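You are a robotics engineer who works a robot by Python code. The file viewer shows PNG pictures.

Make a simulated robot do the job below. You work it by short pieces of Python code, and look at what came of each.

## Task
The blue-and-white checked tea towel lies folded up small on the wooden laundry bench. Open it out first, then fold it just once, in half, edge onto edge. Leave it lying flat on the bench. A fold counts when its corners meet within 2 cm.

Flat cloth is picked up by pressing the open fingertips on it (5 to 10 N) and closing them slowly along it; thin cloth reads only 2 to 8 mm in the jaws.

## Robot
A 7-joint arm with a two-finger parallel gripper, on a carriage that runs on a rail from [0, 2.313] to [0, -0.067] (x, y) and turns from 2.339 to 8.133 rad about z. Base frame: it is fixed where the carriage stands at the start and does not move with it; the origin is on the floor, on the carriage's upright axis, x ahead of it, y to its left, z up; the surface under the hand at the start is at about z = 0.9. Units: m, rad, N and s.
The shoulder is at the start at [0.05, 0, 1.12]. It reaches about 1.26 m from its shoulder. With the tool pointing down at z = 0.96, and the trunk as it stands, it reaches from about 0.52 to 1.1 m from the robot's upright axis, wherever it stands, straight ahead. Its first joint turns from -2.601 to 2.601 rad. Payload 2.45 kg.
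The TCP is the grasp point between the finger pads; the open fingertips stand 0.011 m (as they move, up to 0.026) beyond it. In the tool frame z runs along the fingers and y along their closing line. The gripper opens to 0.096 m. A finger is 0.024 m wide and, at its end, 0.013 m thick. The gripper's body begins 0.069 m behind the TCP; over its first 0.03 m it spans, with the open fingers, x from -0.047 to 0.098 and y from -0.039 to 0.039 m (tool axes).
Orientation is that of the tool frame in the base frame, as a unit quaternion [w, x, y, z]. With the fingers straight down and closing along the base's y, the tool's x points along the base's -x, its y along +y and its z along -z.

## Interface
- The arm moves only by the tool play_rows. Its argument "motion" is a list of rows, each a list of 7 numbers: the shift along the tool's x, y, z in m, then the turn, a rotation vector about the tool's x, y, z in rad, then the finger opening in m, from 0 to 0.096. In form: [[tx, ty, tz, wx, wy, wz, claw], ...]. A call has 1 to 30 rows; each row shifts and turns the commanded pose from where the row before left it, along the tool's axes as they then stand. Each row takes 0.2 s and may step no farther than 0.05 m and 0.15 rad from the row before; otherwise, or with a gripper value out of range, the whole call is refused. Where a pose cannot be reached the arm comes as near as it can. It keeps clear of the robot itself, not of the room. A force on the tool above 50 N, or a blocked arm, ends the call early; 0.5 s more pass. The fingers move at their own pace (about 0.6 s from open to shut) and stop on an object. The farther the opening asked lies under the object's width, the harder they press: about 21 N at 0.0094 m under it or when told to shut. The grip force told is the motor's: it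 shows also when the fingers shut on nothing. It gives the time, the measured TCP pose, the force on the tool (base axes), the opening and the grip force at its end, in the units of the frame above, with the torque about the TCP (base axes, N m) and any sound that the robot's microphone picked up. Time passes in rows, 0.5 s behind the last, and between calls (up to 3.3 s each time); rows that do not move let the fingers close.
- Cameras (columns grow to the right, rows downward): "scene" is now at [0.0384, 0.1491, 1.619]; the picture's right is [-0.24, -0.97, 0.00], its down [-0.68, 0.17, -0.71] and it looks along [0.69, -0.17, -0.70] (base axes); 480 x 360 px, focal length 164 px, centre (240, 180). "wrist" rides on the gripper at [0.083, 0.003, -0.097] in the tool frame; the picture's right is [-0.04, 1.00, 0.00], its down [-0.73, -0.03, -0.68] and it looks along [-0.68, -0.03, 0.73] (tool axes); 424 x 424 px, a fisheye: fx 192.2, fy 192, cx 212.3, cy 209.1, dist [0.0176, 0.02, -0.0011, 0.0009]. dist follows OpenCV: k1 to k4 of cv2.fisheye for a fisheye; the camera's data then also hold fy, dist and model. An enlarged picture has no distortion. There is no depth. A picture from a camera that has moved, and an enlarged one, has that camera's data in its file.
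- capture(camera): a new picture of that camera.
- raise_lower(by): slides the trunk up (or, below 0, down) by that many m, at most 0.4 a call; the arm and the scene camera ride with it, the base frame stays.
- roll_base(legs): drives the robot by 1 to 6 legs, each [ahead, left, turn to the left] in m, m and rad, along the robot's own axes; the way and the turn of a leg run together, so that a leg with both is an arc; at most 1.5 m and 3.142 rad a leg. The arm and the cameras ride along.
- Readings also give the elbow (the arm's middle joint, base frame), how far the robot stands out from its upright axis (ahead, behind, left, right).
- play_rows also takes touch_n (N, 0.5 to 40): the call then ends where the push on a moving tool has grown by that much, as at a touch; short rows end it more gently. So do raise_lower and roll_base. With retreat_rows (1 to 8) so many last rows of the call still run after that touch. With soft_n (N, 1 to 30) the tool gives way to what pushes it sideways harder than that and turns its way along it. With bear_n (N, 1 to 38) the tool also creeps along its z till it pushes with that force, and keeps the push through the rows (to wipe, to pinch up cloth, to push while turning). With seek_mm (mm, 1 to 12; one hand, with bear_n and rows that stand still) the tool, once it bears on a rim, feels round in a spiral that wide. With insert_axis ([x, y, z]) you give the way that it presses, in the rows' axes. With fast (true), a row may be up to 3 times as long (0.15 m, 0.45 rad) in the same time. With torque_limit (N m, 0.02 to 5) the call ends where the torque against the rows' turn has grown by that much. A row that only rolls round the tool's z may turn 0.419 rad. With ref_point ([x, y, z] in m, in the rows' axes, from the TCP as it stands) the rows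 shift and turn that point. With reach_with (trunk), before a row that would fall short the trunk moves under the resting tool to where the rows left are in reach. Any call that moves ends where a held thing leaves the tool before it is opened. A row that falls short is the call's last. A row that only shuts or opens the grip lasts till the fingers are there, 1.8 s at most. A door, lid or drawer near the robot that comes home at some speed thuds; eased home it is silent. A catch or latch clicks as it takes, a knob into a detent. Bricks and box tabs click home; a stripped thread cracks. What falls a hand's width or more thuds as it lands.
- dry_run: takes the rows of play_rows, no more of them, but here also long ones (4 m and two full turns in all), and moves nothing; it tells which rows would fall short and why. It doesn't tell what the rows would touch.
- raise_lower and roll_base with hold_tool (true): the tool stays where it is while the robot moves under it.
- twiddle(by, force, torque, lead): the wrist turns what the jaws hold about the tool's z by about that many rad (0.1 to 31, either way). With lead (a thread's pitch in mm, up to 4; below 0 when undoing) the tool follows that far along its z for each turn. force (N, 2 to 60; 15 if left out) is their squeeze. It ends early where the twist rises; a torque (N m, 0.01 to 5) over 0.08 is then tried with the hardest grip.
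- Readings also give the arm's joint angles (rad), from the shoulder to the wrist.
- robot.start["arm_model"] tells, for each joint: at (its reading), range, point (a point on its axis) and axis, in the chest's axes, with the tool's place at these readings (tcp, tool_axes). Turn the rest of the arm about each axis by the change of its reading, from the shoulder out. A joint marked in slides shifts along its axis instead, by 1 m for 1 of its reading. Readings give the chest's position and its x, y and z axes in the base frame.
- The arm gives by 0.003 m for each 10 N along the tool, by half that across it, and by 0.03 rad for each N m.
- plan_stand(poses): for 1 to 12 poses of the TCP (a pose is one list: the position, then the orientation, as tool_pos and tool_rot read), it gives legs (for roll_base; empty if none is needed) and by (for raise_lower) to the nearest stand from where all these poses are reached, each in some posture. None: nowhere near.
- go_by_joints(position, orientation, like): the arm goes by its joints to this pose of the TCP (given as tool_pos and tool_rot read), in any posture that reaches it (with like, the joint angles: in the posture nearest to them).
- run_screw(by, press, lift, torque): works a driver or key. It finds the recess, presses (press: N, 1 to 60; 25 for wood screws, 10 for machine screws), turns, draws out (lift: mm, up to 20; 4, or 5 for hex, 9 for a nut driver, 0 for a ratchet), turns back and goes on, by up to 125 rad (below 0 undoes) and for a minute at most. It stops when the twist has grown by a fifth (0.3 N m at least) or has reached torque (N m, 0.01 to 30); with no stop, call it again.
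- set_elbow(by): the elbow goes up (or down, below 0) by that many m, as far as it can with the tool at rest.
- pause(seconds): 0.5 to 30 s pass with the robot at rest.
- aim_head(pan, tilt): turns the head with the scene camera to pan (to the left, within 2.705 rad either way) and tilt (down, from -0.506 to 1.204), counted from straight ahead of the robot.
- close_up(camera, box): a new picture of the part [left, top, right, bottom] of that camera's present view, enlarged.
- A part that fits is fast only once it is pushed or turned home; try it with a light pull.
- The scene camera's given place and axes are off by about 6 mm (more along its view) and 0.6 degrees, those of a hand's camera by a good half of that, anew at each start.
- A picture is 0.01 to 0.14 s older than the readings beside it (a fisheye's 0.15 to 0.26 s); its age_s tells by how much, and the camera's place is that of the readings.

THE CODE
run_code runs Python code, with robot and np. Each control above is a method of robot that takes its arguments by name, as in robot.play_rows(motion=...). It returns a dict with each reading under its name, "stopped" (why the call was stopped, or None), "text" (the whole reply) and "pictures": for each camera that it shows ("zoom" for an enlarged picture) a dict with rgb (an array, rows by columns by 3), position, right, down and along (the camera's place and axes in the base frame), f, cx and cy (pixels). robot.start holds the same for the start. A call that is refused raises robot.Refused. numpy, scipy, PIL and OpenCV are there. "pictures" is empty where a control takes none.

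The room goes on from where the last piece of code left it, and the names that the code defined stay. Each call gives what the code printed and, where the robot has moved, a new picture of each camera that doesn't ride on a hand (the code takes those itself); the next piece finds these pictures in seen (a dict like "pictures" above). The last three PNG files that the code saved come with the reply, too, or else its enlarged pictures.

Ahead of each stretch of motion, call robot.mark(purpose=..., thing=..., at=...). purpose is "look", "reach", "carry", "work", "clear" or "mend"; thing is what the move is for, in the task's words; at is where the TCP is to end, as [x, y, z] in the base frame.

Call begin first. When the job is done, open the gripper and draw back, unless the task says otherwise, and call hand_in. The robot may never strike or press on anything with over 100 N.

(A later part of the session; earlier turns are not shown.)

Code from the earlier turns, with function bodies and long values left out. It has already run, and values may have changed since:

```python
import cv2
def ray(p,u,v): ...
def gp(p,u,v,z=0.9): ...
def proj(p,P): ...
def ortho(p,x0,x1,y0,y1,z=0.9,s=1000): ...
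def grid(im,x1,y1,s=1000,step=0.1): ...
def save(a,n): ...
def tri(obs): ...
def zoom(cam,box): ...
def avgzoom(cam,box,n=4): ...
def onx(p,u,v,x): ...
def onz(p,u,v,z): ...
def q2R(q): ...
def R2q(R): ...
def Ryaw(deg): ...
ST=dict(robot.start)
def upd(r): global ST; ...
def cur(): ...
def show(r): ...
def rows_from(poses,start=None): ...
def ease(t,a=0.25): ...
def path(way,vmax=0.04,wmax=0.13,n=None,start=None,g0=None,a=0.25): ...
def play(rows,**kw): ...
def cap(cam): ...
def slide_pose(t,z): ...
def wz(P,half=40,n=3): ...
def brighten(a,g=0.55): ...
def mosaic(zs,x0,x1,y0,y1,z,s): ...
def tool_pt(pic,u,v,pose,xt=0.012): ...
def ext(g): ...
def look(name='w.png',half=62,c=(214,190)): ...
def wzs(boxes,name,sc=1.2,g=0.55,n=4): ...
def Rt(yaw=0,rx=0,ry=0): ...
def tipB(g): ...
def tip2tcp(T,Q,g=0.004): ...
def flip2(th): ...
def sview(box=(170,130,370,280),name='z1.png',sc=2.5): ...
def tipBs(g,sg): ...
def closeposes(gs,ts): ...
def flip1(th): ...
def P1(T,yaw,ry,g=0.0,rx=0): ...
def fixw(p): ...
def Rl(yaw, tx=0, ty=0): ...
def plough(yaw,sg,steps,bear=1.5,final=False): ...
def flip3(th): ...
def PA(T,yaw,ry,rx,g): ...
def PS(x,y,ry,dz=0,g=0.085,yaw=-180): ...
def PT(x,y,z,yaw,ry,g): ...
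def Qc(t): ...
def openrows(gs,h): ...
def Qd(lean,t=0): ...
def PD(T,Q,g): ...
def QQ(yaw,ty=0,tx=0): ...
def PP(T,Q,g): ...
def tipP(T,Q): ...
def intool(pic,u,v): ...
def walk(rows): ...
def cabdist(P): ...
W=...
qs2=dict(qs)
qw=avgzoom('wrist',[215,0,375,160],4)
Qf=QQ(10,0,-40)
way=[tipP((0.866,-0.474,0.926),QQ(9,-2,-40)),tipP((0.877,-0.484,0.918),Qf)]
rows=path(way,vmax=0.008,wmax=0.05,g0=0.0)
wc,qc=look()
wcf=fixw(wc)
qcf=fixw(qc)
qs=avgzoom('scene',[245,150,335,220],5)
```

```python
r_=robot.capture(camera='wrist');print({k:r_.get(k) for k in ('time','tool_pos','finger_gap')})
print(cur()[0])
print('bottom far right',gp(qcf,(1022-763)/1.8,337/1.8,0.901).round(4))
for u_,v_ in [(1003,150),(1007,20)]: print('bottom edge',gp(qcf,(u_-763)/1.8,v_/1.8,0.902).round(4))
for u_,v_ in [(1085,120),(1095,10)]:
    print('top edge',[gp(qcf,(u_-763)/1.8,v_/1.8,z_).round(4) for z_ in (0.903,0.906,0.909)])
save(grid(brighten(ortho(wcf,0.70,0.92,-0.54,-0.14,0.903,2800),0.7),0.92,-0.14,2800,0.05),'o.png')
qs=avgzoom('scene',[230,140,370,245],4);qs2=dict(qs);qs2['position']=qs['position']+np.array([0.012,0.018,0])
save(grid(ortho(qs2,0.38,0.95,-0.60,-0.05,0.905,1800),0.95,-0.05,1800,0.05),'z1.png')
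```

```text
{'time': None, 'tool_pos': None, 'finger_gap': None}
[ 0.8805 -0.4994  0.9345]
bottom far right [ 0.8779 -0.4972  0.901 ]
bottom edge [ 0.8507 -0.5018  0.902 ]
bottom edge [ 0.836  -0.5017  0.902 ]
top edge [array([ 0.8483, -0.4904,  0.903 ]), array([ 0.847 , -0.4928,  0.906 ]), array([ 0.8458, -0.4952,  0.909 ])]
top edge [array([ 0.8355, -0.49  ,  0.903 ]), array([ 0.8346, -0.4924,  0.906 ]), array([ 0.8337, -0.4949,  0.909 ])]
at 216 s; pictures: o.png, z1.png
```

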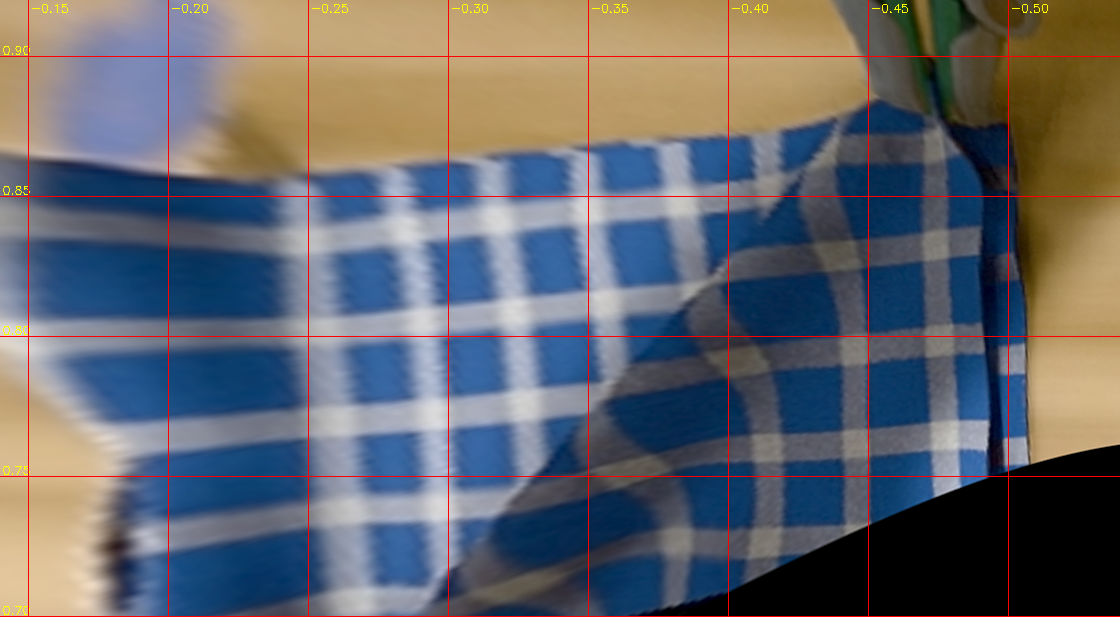

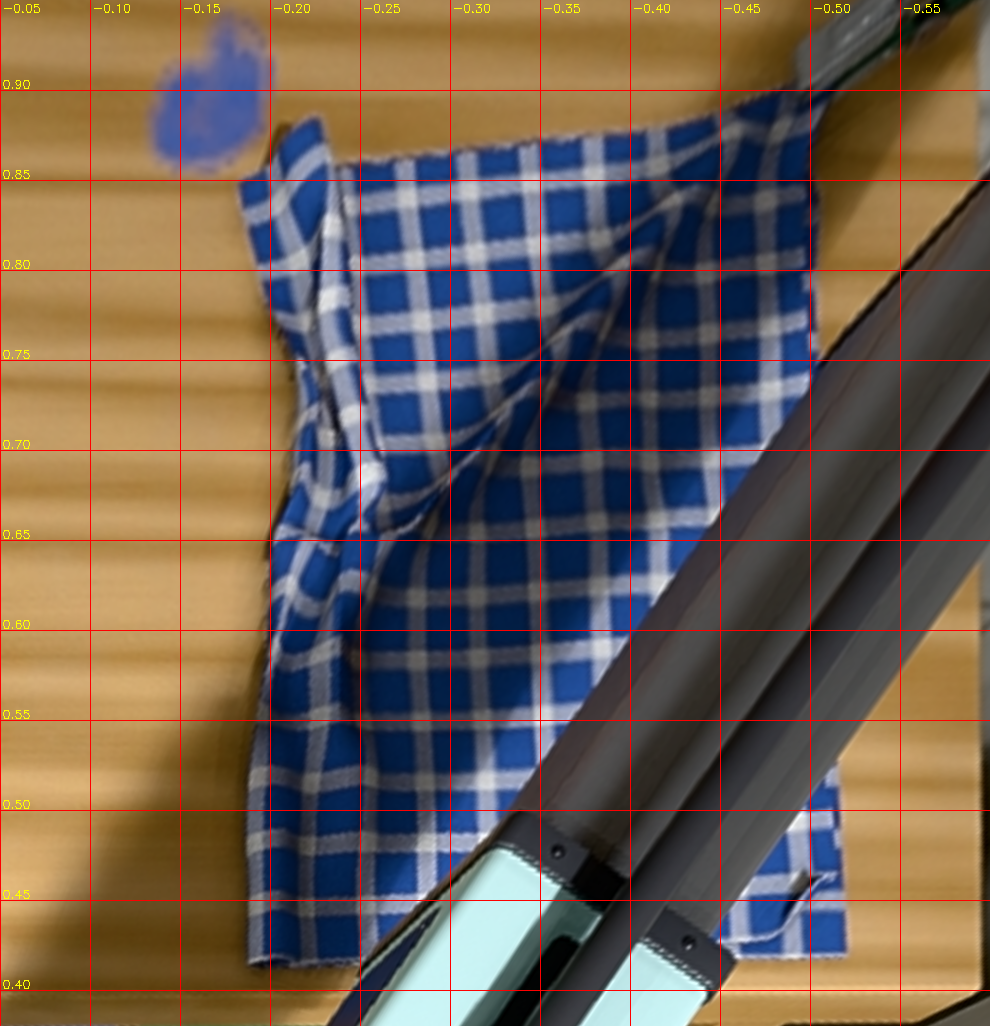

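```python
P1_=tipP((0.876,-0.488,0.917),Qf)
rows=path([P1_],vmax=0.004,g0=0.0)
play(rows+[[0,0,0,0,0,0,0.012]])
robot.mark(purpose='clear',thing='second corner of the tea towel',at=[0.874,-0.53,0.96])
pp,RR=cur()
Qr=QQ(8,0,-38)
way=[(pp+np.array([0.002,-0.016,0.008]),Qf,0.012),(pp+np.array([-0.002,-0.028,0.03]),Qr,0.012)]
rows=path(way,vmax=0.014,g0=0.012);print(robot.dry_run(motion=rows)['text'][:200])
play(rows)
wc,qc=look();wcf=fixw(wc);qcf=fixw(qc)
qs=avgzoom('scene',[245,150,335,220],5);save(brighten(cv2.resize(qs['rgb'],None,fx=2.6,fy=2.6,interpolation=cv2.INTER_CUBIC),0.7),'z1.png')
```

```text
{'stopped': None, 'time': 215.8, 'tool_pos': [0.8804, -0.4992, 0.9345], 'tool_rot': [-0.017, -0.079, 0.939, 0.335], 'force': [-0.7, -0.5, -0.1], 'ft_torque': [-0.01, -0.03, -0.01], 'finger_gap': 0.0019, 'grip_force': 20.7, 'joint angles': [0.616, 1.553, 0.293, 0.291, 0.532, -2.005, -0.672]}
would fall short: row 2 (row 2: joint 3, 4, 6 at its end (1 is at the shoulder); short by 0.012 m and 0.035 rad; no clear posture reaches the last pose from here; it does with the tool turned by [-0.3
{'stopped': None, 'time': 216.6, 'tool_pos': [0.8831, -0.5054, 0.9357], 'tool_rot': [-0.018, -0.079, 0.939, 0.335], 'force': [-1.2, 0.8, -0.6], 'ft_torque': [0.03, -0.03, -0.02], 'finger_gap': 0.0114, 'grip_force': 0.1, 'joint angles': [0.62, 1.555, 0.295, 0.293, 0.531, -2.009, -0.675]}
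at 217 s; pictures: scene, w.png, z1.png
```

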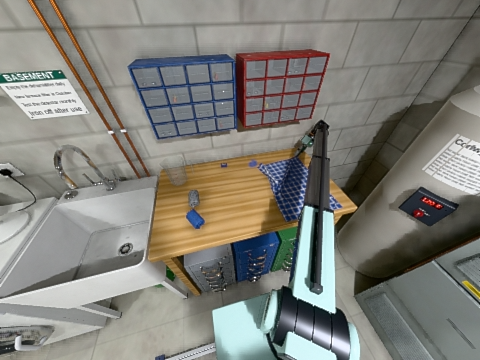

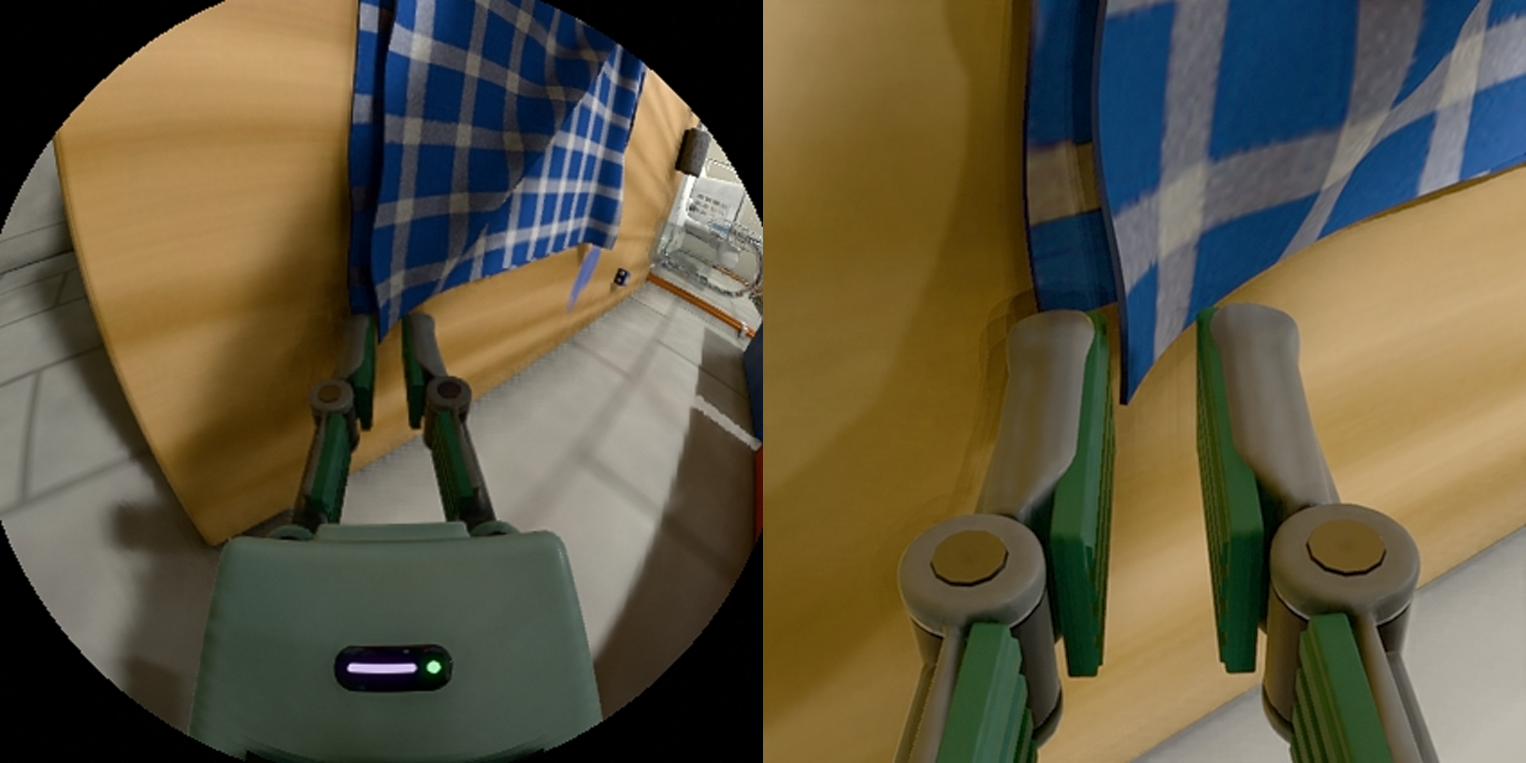

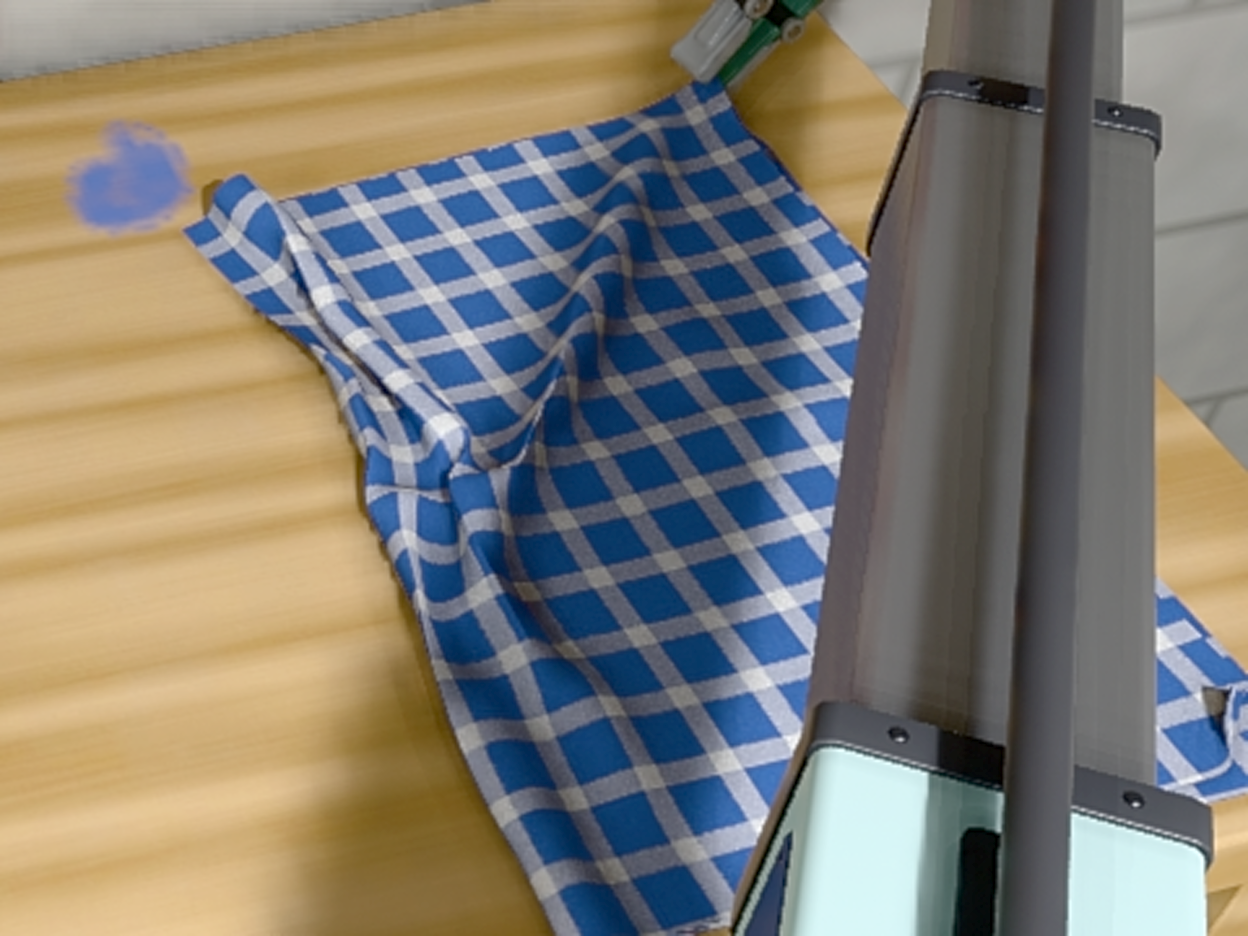

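```python
def ok(rows):
    t=robot.dry_run(motion=rows)['text'];good=t.startswith('every row');
    if not good: print(t[:400])
    return good
def TP(T_,Q_,g_): return (np.asarray(T_,float)-Q_.apply([0,0,ext(g_)]),Q_,g_)
pp,RR=cur();print('tip now',pp+RR.apply([0,0,ext(0.012)]))
way=[TP((0.880,-0.508,0.919),QQ(8,0,-32),0.012),TP((0.874,-0.522,0.945),QQ(4,-3,-25),0.012)]
rows=path(way,vmax=0.02,wmax=0.07,g0=0.012);print(len(rows),min(cabdist(a_-b_.apply([0,0,0.217])) for a_,b_ in walk(rows)))
if ok(rows):
    robot.mark(purpose='clear',thing='second corner of the tea towel',at=[float(x) for x in way[-1][0]])
    play(rows)
    wc,qc=look();wcf=fixw(wc);qcf=fixw(qc)
    qs=avgzoom('scene',[245,150,335,220],5);save(brighten(cv2.resize(qs['rgb'],None,fx=2.6,fy=2.6,interpolation=cv2.INTER_CUBIC),0.7),'z1.png')
```

```text
tip now [ 0.88092707 -0.4897098   0.91627375]
6 0.11947638203963722
{'stopped': None, 'time': 218.3, 'tool_pos': [0.8733, -0.5304, 0.965], 'tool_rot': [0.016, -0.039, 0.975, 0.218], 'force': [-0.2, -0.2, 0.4], 'ft_torque': [0.0, -0.02, -0.02], 'finger_gap': 0.0114, 'grip_force': 0.1, 'joint angles': [0.623, 1.613, 0.278, 0.278, 0.377, -1.852, -0.649]}
at 218 s; pictures: scene, w.png, z1.png
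```

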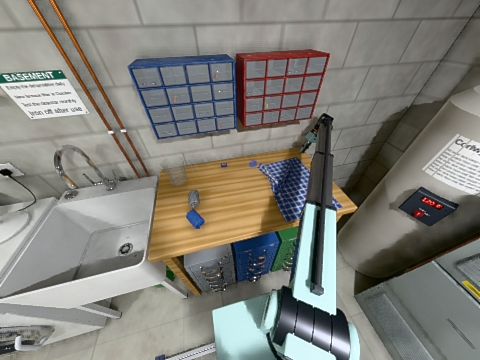

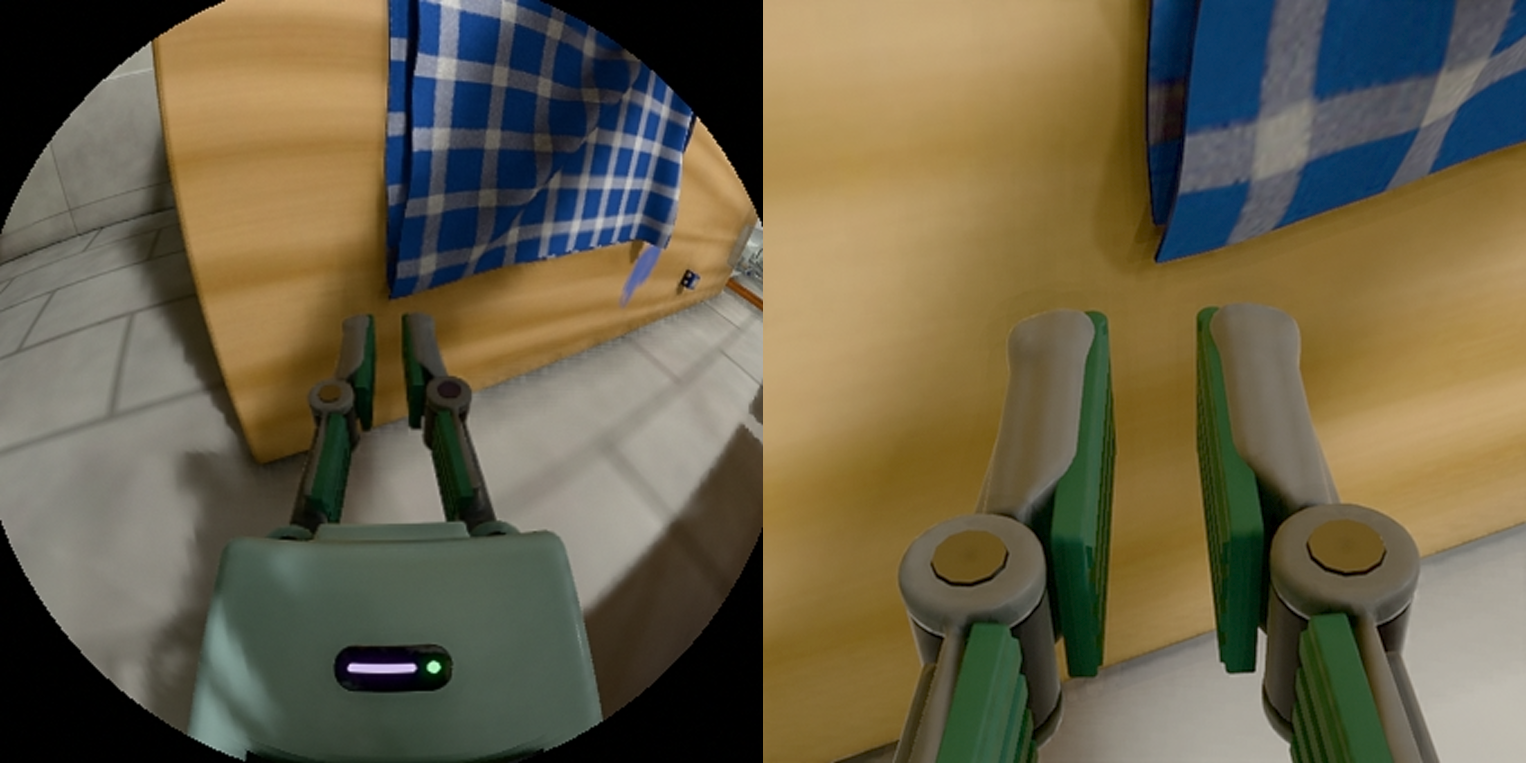

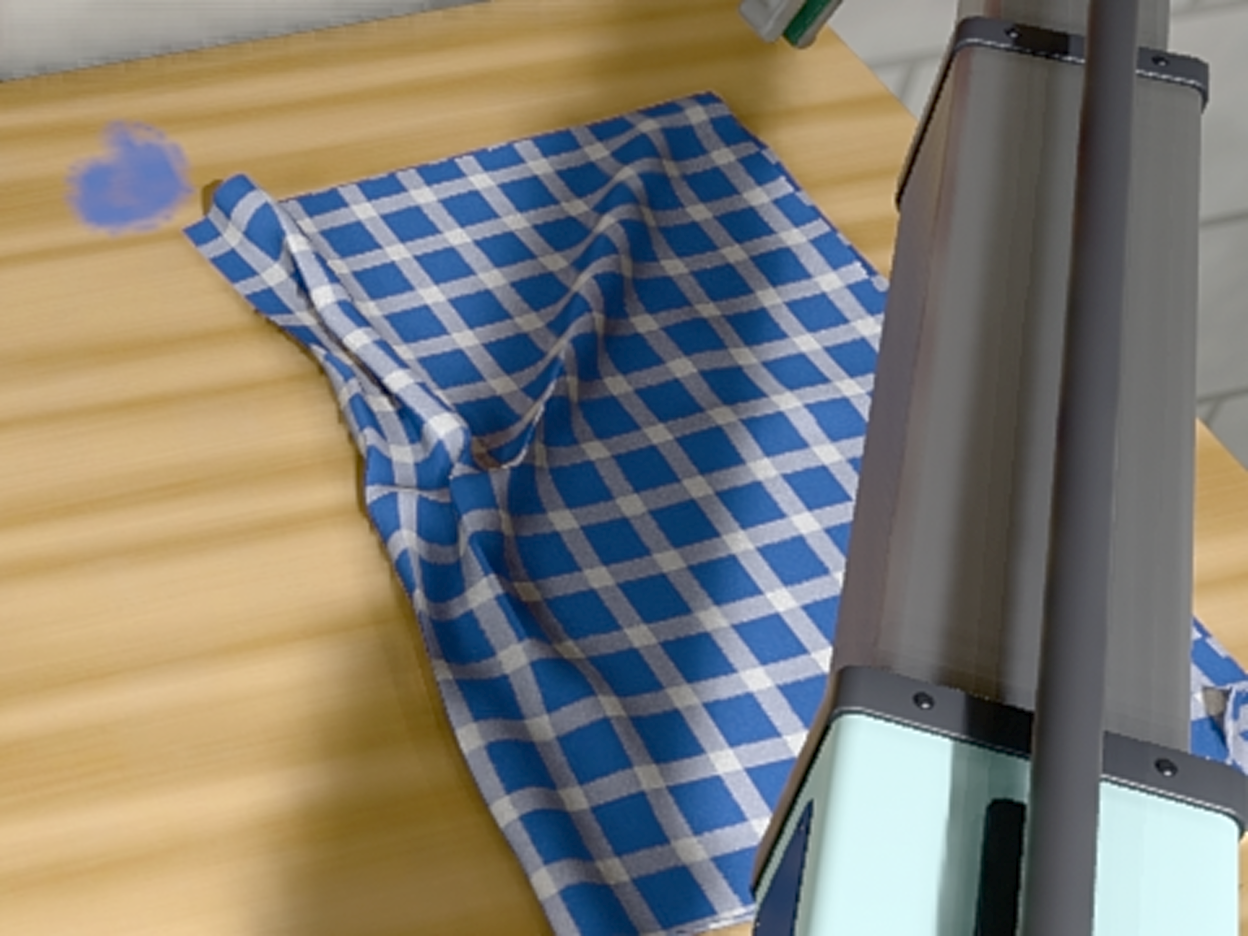

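```python
print('top',[gp(qcf,(1157-763)/1.8,262/1.8,z_).round(4) for z_ in (0.903,0.906,0.909)],'bottom',gp(qcf,(1153-763)/1.8,226/1.8,0.901).round(4))
qs_=wzs([(358,128,22),(345,90,60)],'w.png',sc=1.8,g=0.7,n=6);qsf=[fixw(x_) for x_ in qs_]
qs=avgzoom('scene',[252,160,300,208],6);save(brighten(cv2.resize(qs['rgb'],None,fx=2.8,fy=2.8,interpolation=cv2.INTER_CUBIC),0.7),'z1.png');print(qs['rgb'].shape)
```

```text
top [array([ 0.8848, -0.4986,  0.903 ]), array([ 0.8827, -0.5002,  0.906 ]), array([ 0.8807, -0.5018,  0.909 ])] bottom [ 0.8788 -0.4988  0.901 ]
(360, 480, 3)
at 218 s; pictures: w.png, z1.png
```

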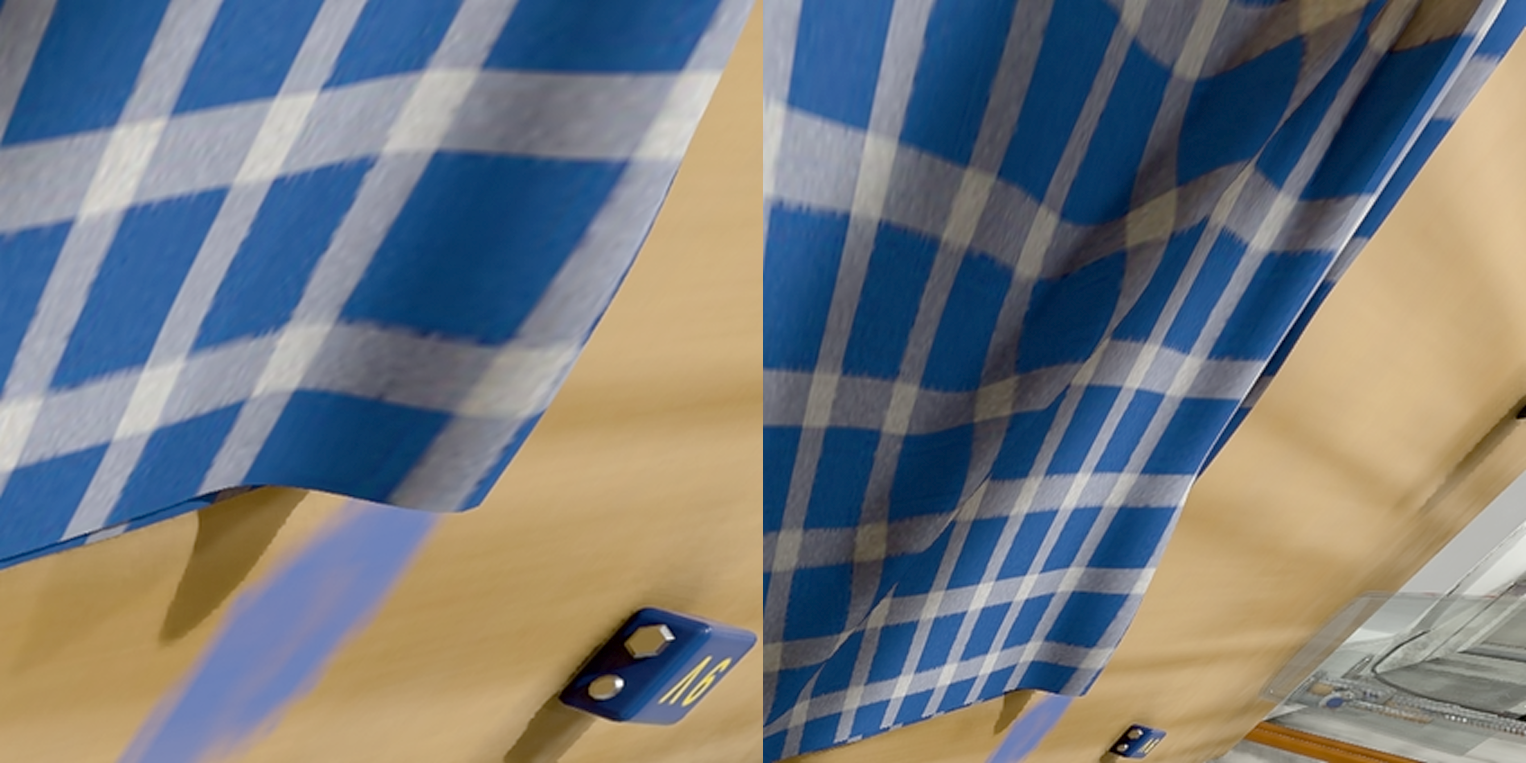

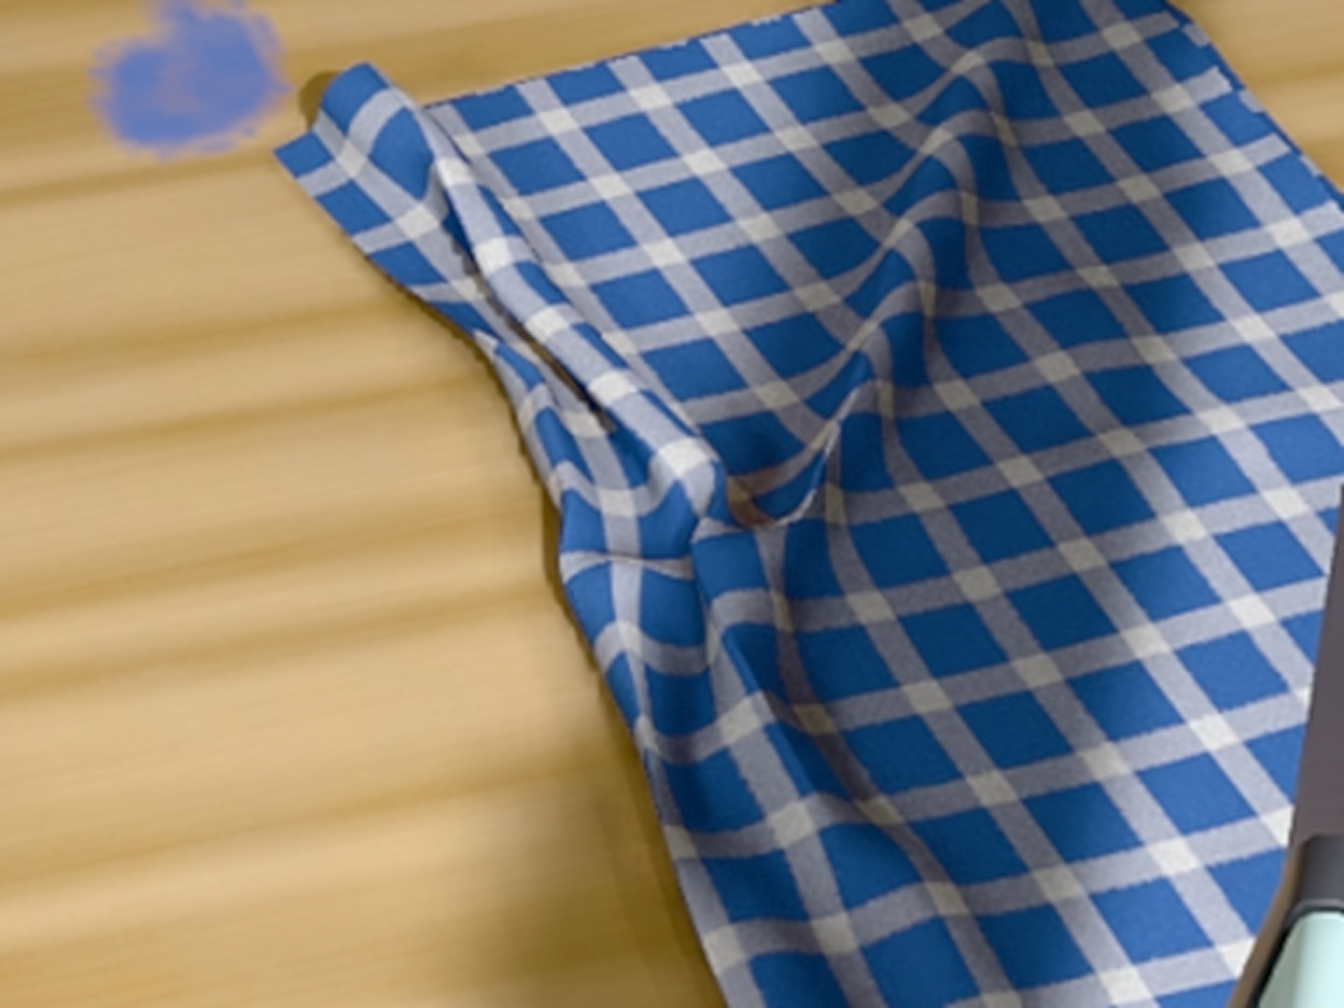

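```python
way=[TP((0.79,-0.49,0.975),QQ(2,-10,-20),0.025),TP((0.73,-0.36,0.985),QQ(0,-10,-8),0.04),TP((0.71,-0.225,0.975),QQ(0,-5,0),0.05)]
rows=path(way,vmax=0.04,wmax=0.12,g0=0.012);print(len(rows),min(cabdist(a_-b_.apply([0,0,0.217])) for a_,b_ in walk(rows)))
if ok(rows):
    robot.mark(purpose='reach',thing='pleat along the fold of the tea towel',at=[float(x) for x in way[-1][0]])
    play(rows)
    wc=cap('wrist');wcf=fixw(wc)
    qA=avgzoom('wrist',[124,20,304,200],4);qAf=fixw(qA)
    save(np.hstack([cv2.resize(wc['rgb'],None,fx=1.8,fy=1.8,interpolation=cv2.INTER_CUBIC),brighten(cv2.resize(qA['rgb'],None,fx=1.8,fy=1.8,interpolation=cv2.INTER_CUBIC),0.7)]),'w.png')
    save(grid(brighten(ortho(wcf,0.52,0.92,-0.40,-0.10,0.903,2500),0.7),0.92,-0.10,2500,0.05),'o.png')
```

```text
13 0.09197412587878659
{'stopped': None, 'time': 221.4, 'tool_pos': [0.7087, -0.2283, 0.9996], 'tool_rot': [0.043, -0.002, 0.999, -0.001], 'force': [0.0, -0.2, 0.7], 'ft_torque': [0.07, 0.01, -0.02], 'finger_gap': 0.0525, 'grip_force': 0.0, 'joint angles': [0.298, 1.712, 0.11, 0.108, 0.024, -1.63, -0.304]}
at 221 s; pictures: scene, w.png, o.png
```

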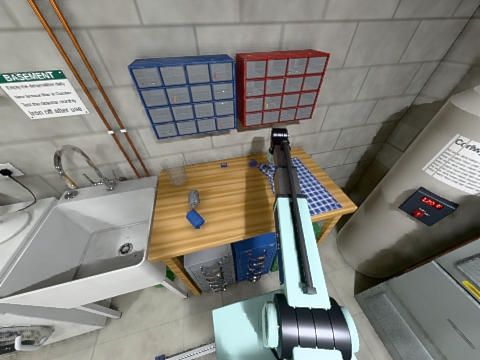

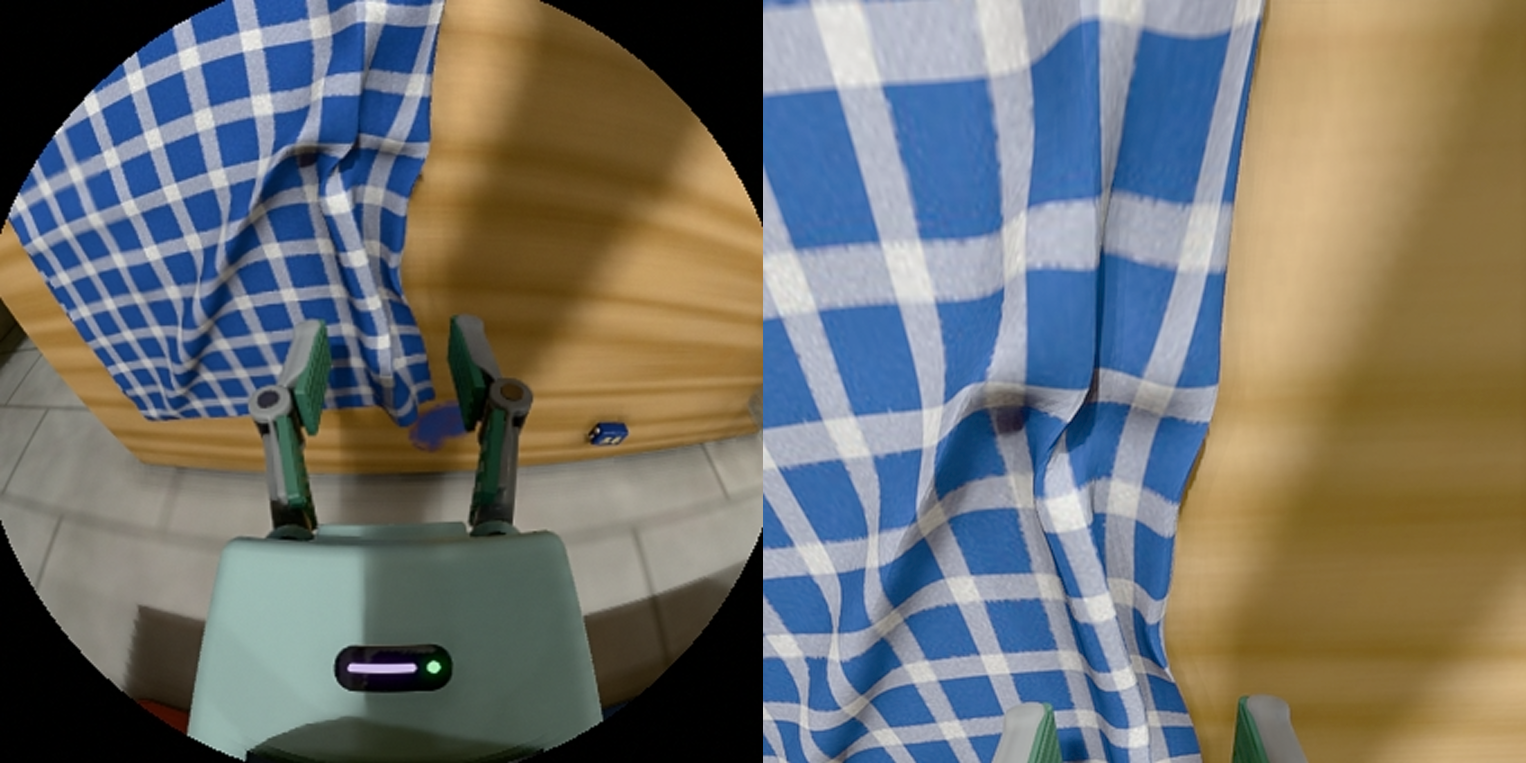

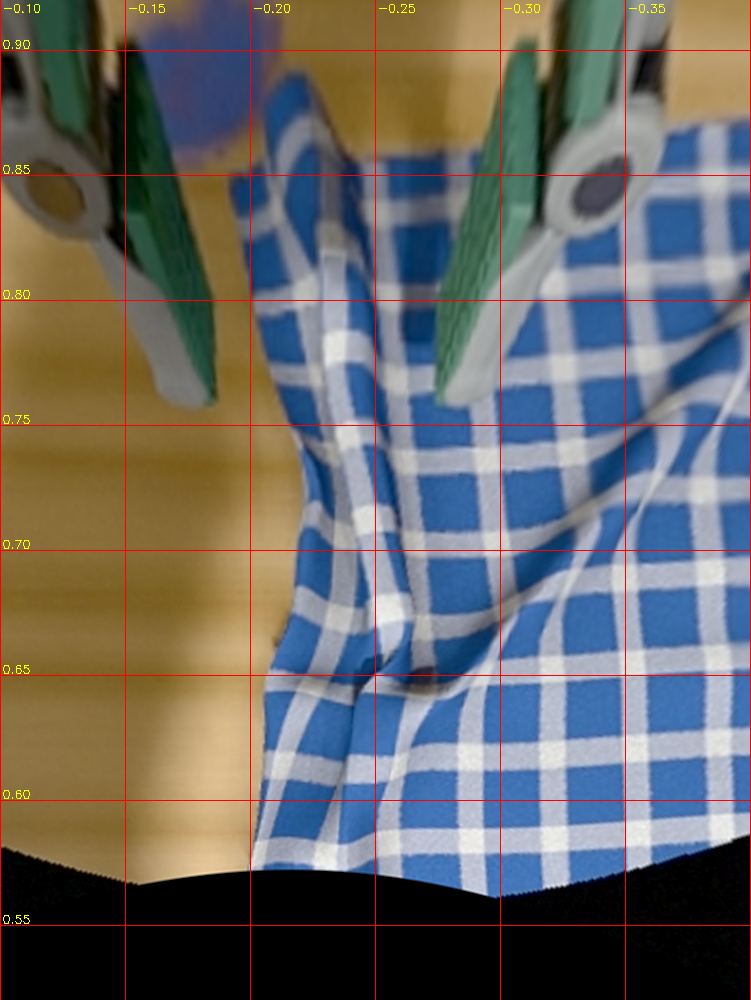

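```python
def spread_pose(Bp,g_,lift,yaw=0,ty=0):
    t_=np.degrees(np.arcsin(min(lift/(g_+0.008),0.15)))
    Q_=QQ(yaw,ty,-t_)   # tool +y finger raised, -y finger pins
    return (np.asarray(Bp)-Q_.apply(tipBs(g_,-1)),Q_,g_)
Bp=np.array([0.73,-0.294,0.9025])
S0=spread_pose(Bp,0.008,0.0045)
way=[(S0[0]+[0,0,0.03],S0[1],0.012),(S0[0]+[0,0,0.006],S0[1],0.008)]
rows=path(way,vmax=0.03,wmax=0.1)
if ok(rows):
    robot.mark(purpose='reach',thing='pleat along the fold of the tea towel',at=[float(x) for x in S0[0]])
    play(rows)
    play(rows_from([(S0[0]+[0,0,0.003-0.003*i],S0[1],0.008) for i in range(4)]),touch_n=1.5)
    pp,RR=cur();print('pin',pp+RR.apply(tipBs(0.008,-1)),'sweeper',pp+RR.apply(tipBs(0.008,1)))
    wc,qc=look();wcf=fixw(wc);qcf=fixw(qc)
```

```text
{'stopped': None, 'time': 223.3, 'tool_pos': [0.7285, -0.2902, 0.9339], 'tool_rot': [0.0, 0.001, 0.997, 0.074], 'force': [-0.4, 0.5, 0.4], 'ft_torque': [-0.01, 0.03, -0.01], 'finger_gap': 0.0073, 'grip_force': 0.0, 'joint angles': [0.403, 1.609, 0.141, 0.14, 0.14, -1.667, -0.396]}
{'stopped': "stopped in row 4: the force on the tool changed by as much as was asked; the commanded pose now lies on the row's line, as far along as the tool got", 'time': 224.6, 'tool_pos': [0.7311, -0.2895, 0.9295], 'tool_rot': [0.0, 0.001, 0.997, 0.074], 'force': [0.0, -0.4, 1.1], 'ft_torque': [-0.03, 0.02, 0.04], 'finger_gap': 0.0073, 'grip_force': 0.0, 'joint angles': [0.401, 1.602, 0.141, 0.141, 0.138, -1.66, -0.396]}
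pin [ 0.73108769 -0.29377634  0.90396008] sweeper [ 0.73111961 -0.27795169  0.90632219]
at 225 s; pictures: scene, w.png
```

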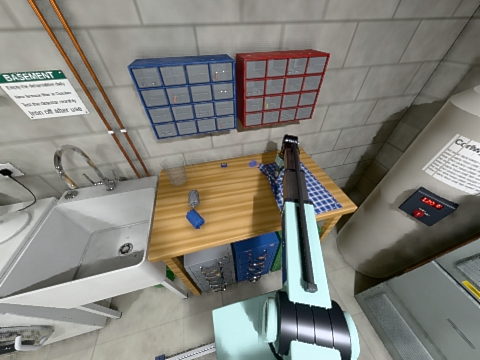

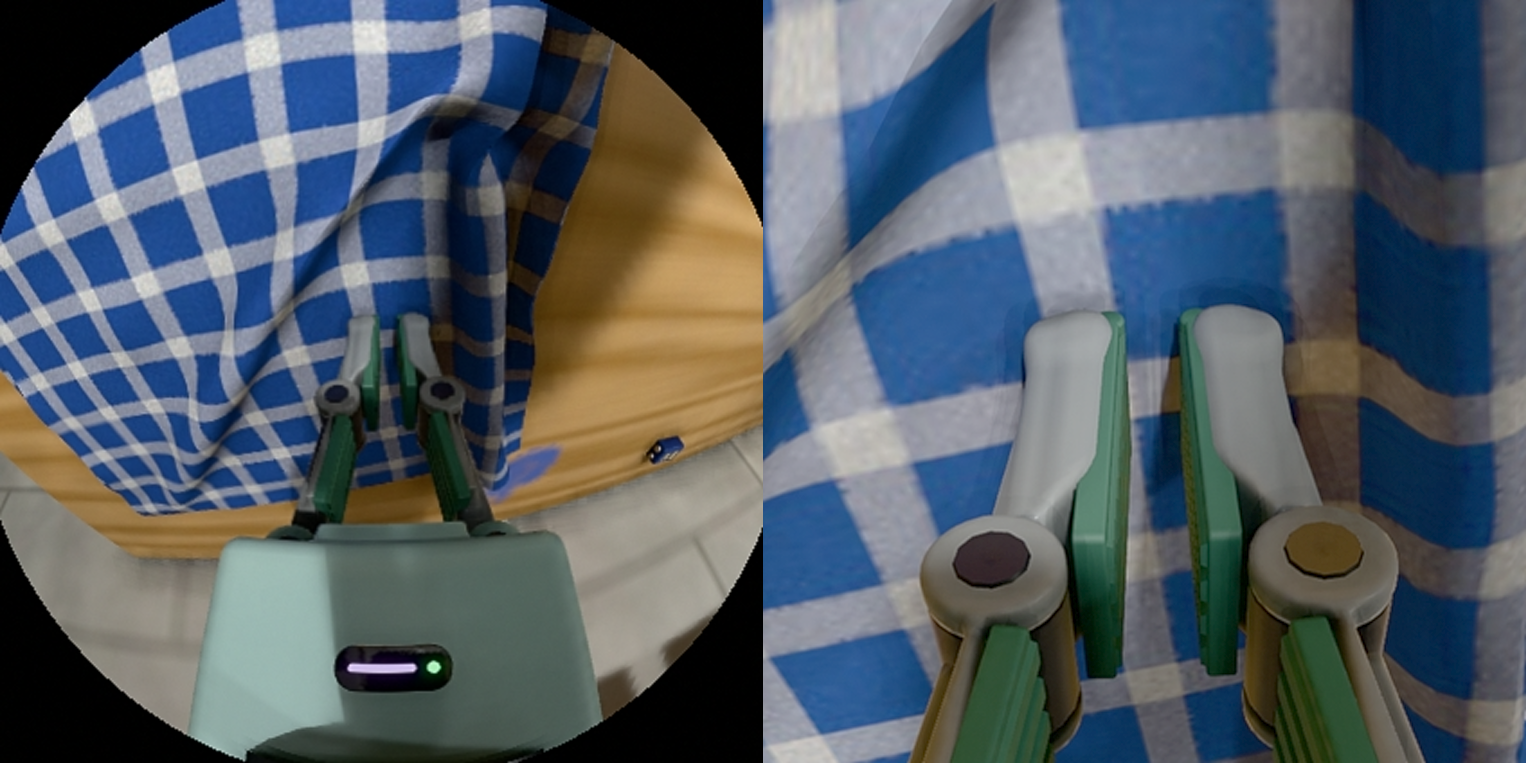

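```python
pp,RR=cur();Bp=pp+RR.apply(tipBs(0.008,-1))
robot.mark(purpose='work',thing='tea towel: smooth the pleat into the fold',at=[float(x) for x in spread_pose(Bp,0.096,0.0045)[0]])
poses=[spread_pose(Bp,g_,0.0045) for g_ in np.arange(0.0125,0.0625,0.0045)]
play(rows_from(poses),bear_n=2.5)
pp,RR=cur();g_=ST['finger_gap'];print('pin',pp+RR.apply(tipBs(g_,-1)),'sweeper',pp+RR.apply(tipBs(g_,1)))
wc,qc=look(half=100,c=(270,170));wcf=fixw(wc);qcf=fixw(qc)
qs=avgzoom('scene',[245,150,335,220],4);save(brighten(cv2.resize(qs['rgb'],None,fx=2.2,fy=2.2,interpolation=cv2.INTER_CUBIC),0.7),'z1.png')
```

```text
{'stopped': None, 'time': 227.4, 'tool_pos': [0.7303, -0.2605, 0.9264], 'tool_rot': [0.002, 0.0, 0.999, 0.035], 'force': [-0.6, -0.3, 3.9], 'ft_torque': [-0.19, 0.02, -0.02], 'finger_gap': 0.0629, 'grip_force': 1.1, 'joint angles': [0.344, 1.602, 0.133, 0.133, 0.065, -1.621, -0.344]}
pin [ 0.73039543 -0.29427996  0.9013535 ] sweeper [ 0.7303855  -0.2235538   0.90631535]
at 227 s; pictures: scene, w.png, z1.png
```

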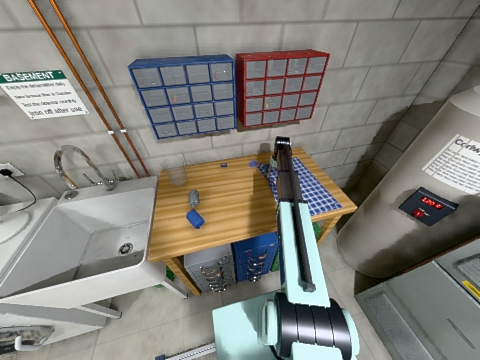

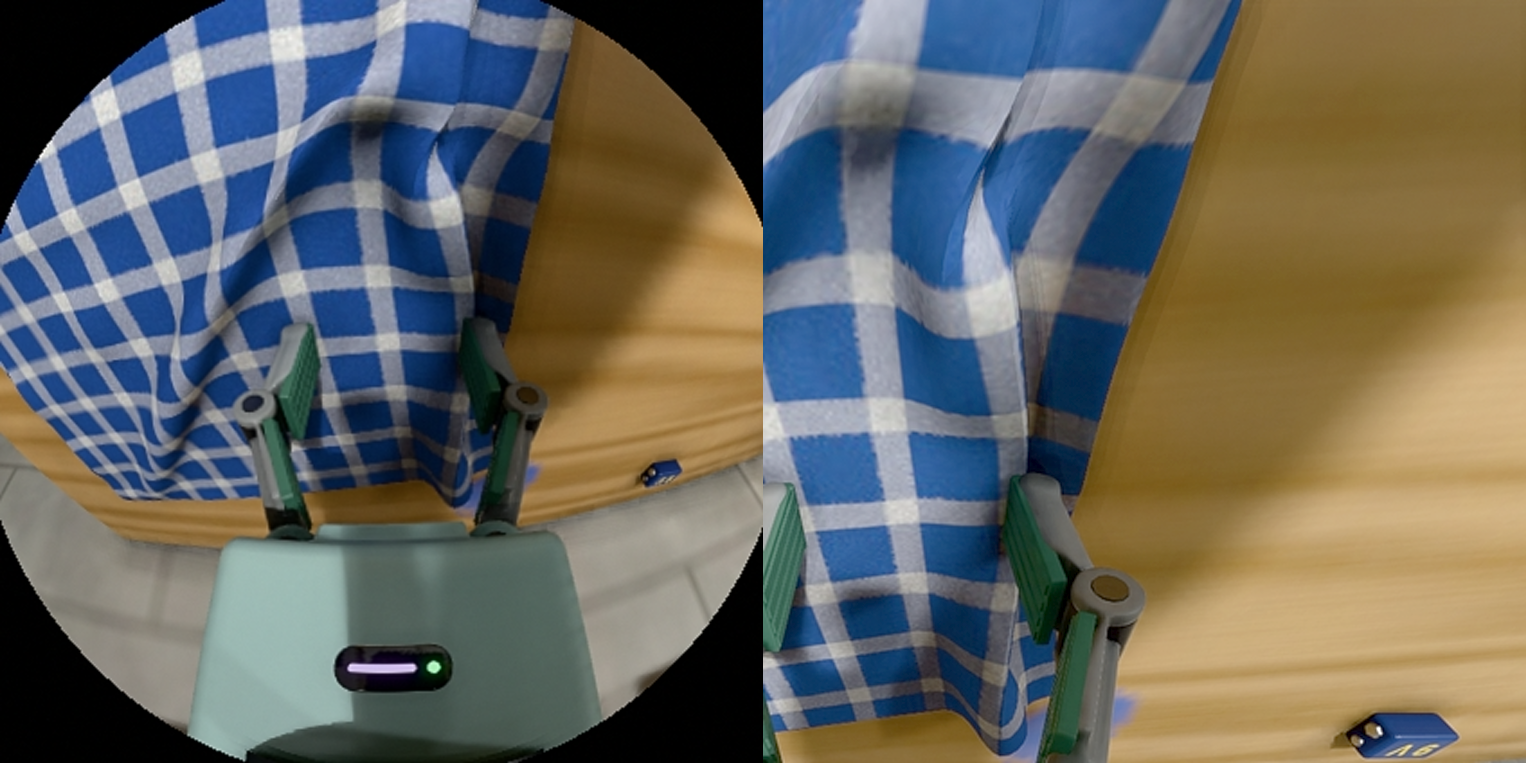

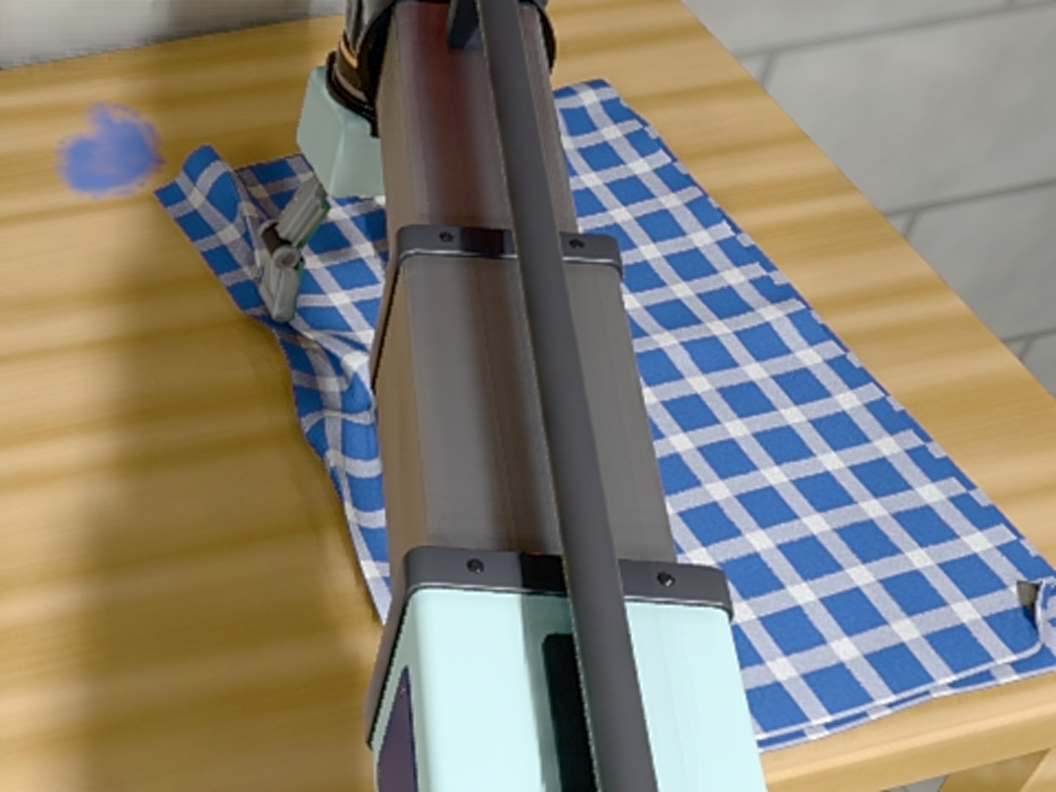

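```python
pp,RR=cur();Bp=pp+RR.apply(tipBs(0.062,-1))
poses=[spread_pose(Bp,g_,0.0040) for g_ in np.linspace(0.0665,0.096,8)]
play(rows_from(poses),bear_n=2.5)
pp,RR=cur();g_=ST['finger_gap'];print('pin',pp+RR.apply(tipBs(g_,-1)),'sweeper',pp+RR.apply(tipBs(g_,1)))
wc,qc=look(half=100,c=(270,170));wcf=fixw(wc);qcf=fixw(qc)
qs=avgzoom('scene',[245,150,305,210],4);save(brighten(cv2.resize(qs['rgb'],None,fx=2.2,fy=2.2,interpolation=cv2.INTER_CUBIC),0.7),'z1.png')
```

```text
{'stopped': None, 'time': 229.5, 'tool_pos': [0.7315, -0.2416, 0.9142], 'tool_rot': [-0.001, 0.0, 1.0, 0.016], 'force': [0.0, -1.7, 4.4], 'ft_torque': [-0.25, -0.01, 0.01], 'finger_gap': 0.0961, 'grip_force': 0.8, 'joint angles': [0.309, 1.585, 0.129, 0.129, 0.031, -1.599, -0.311]}
pin [ 0.73147635 -0.29327156  0.90154403] sweeper [ 0.73147968 -0.18922485  0.90487437]
at 229 s; pictures: scene, w.png, z1.png
```

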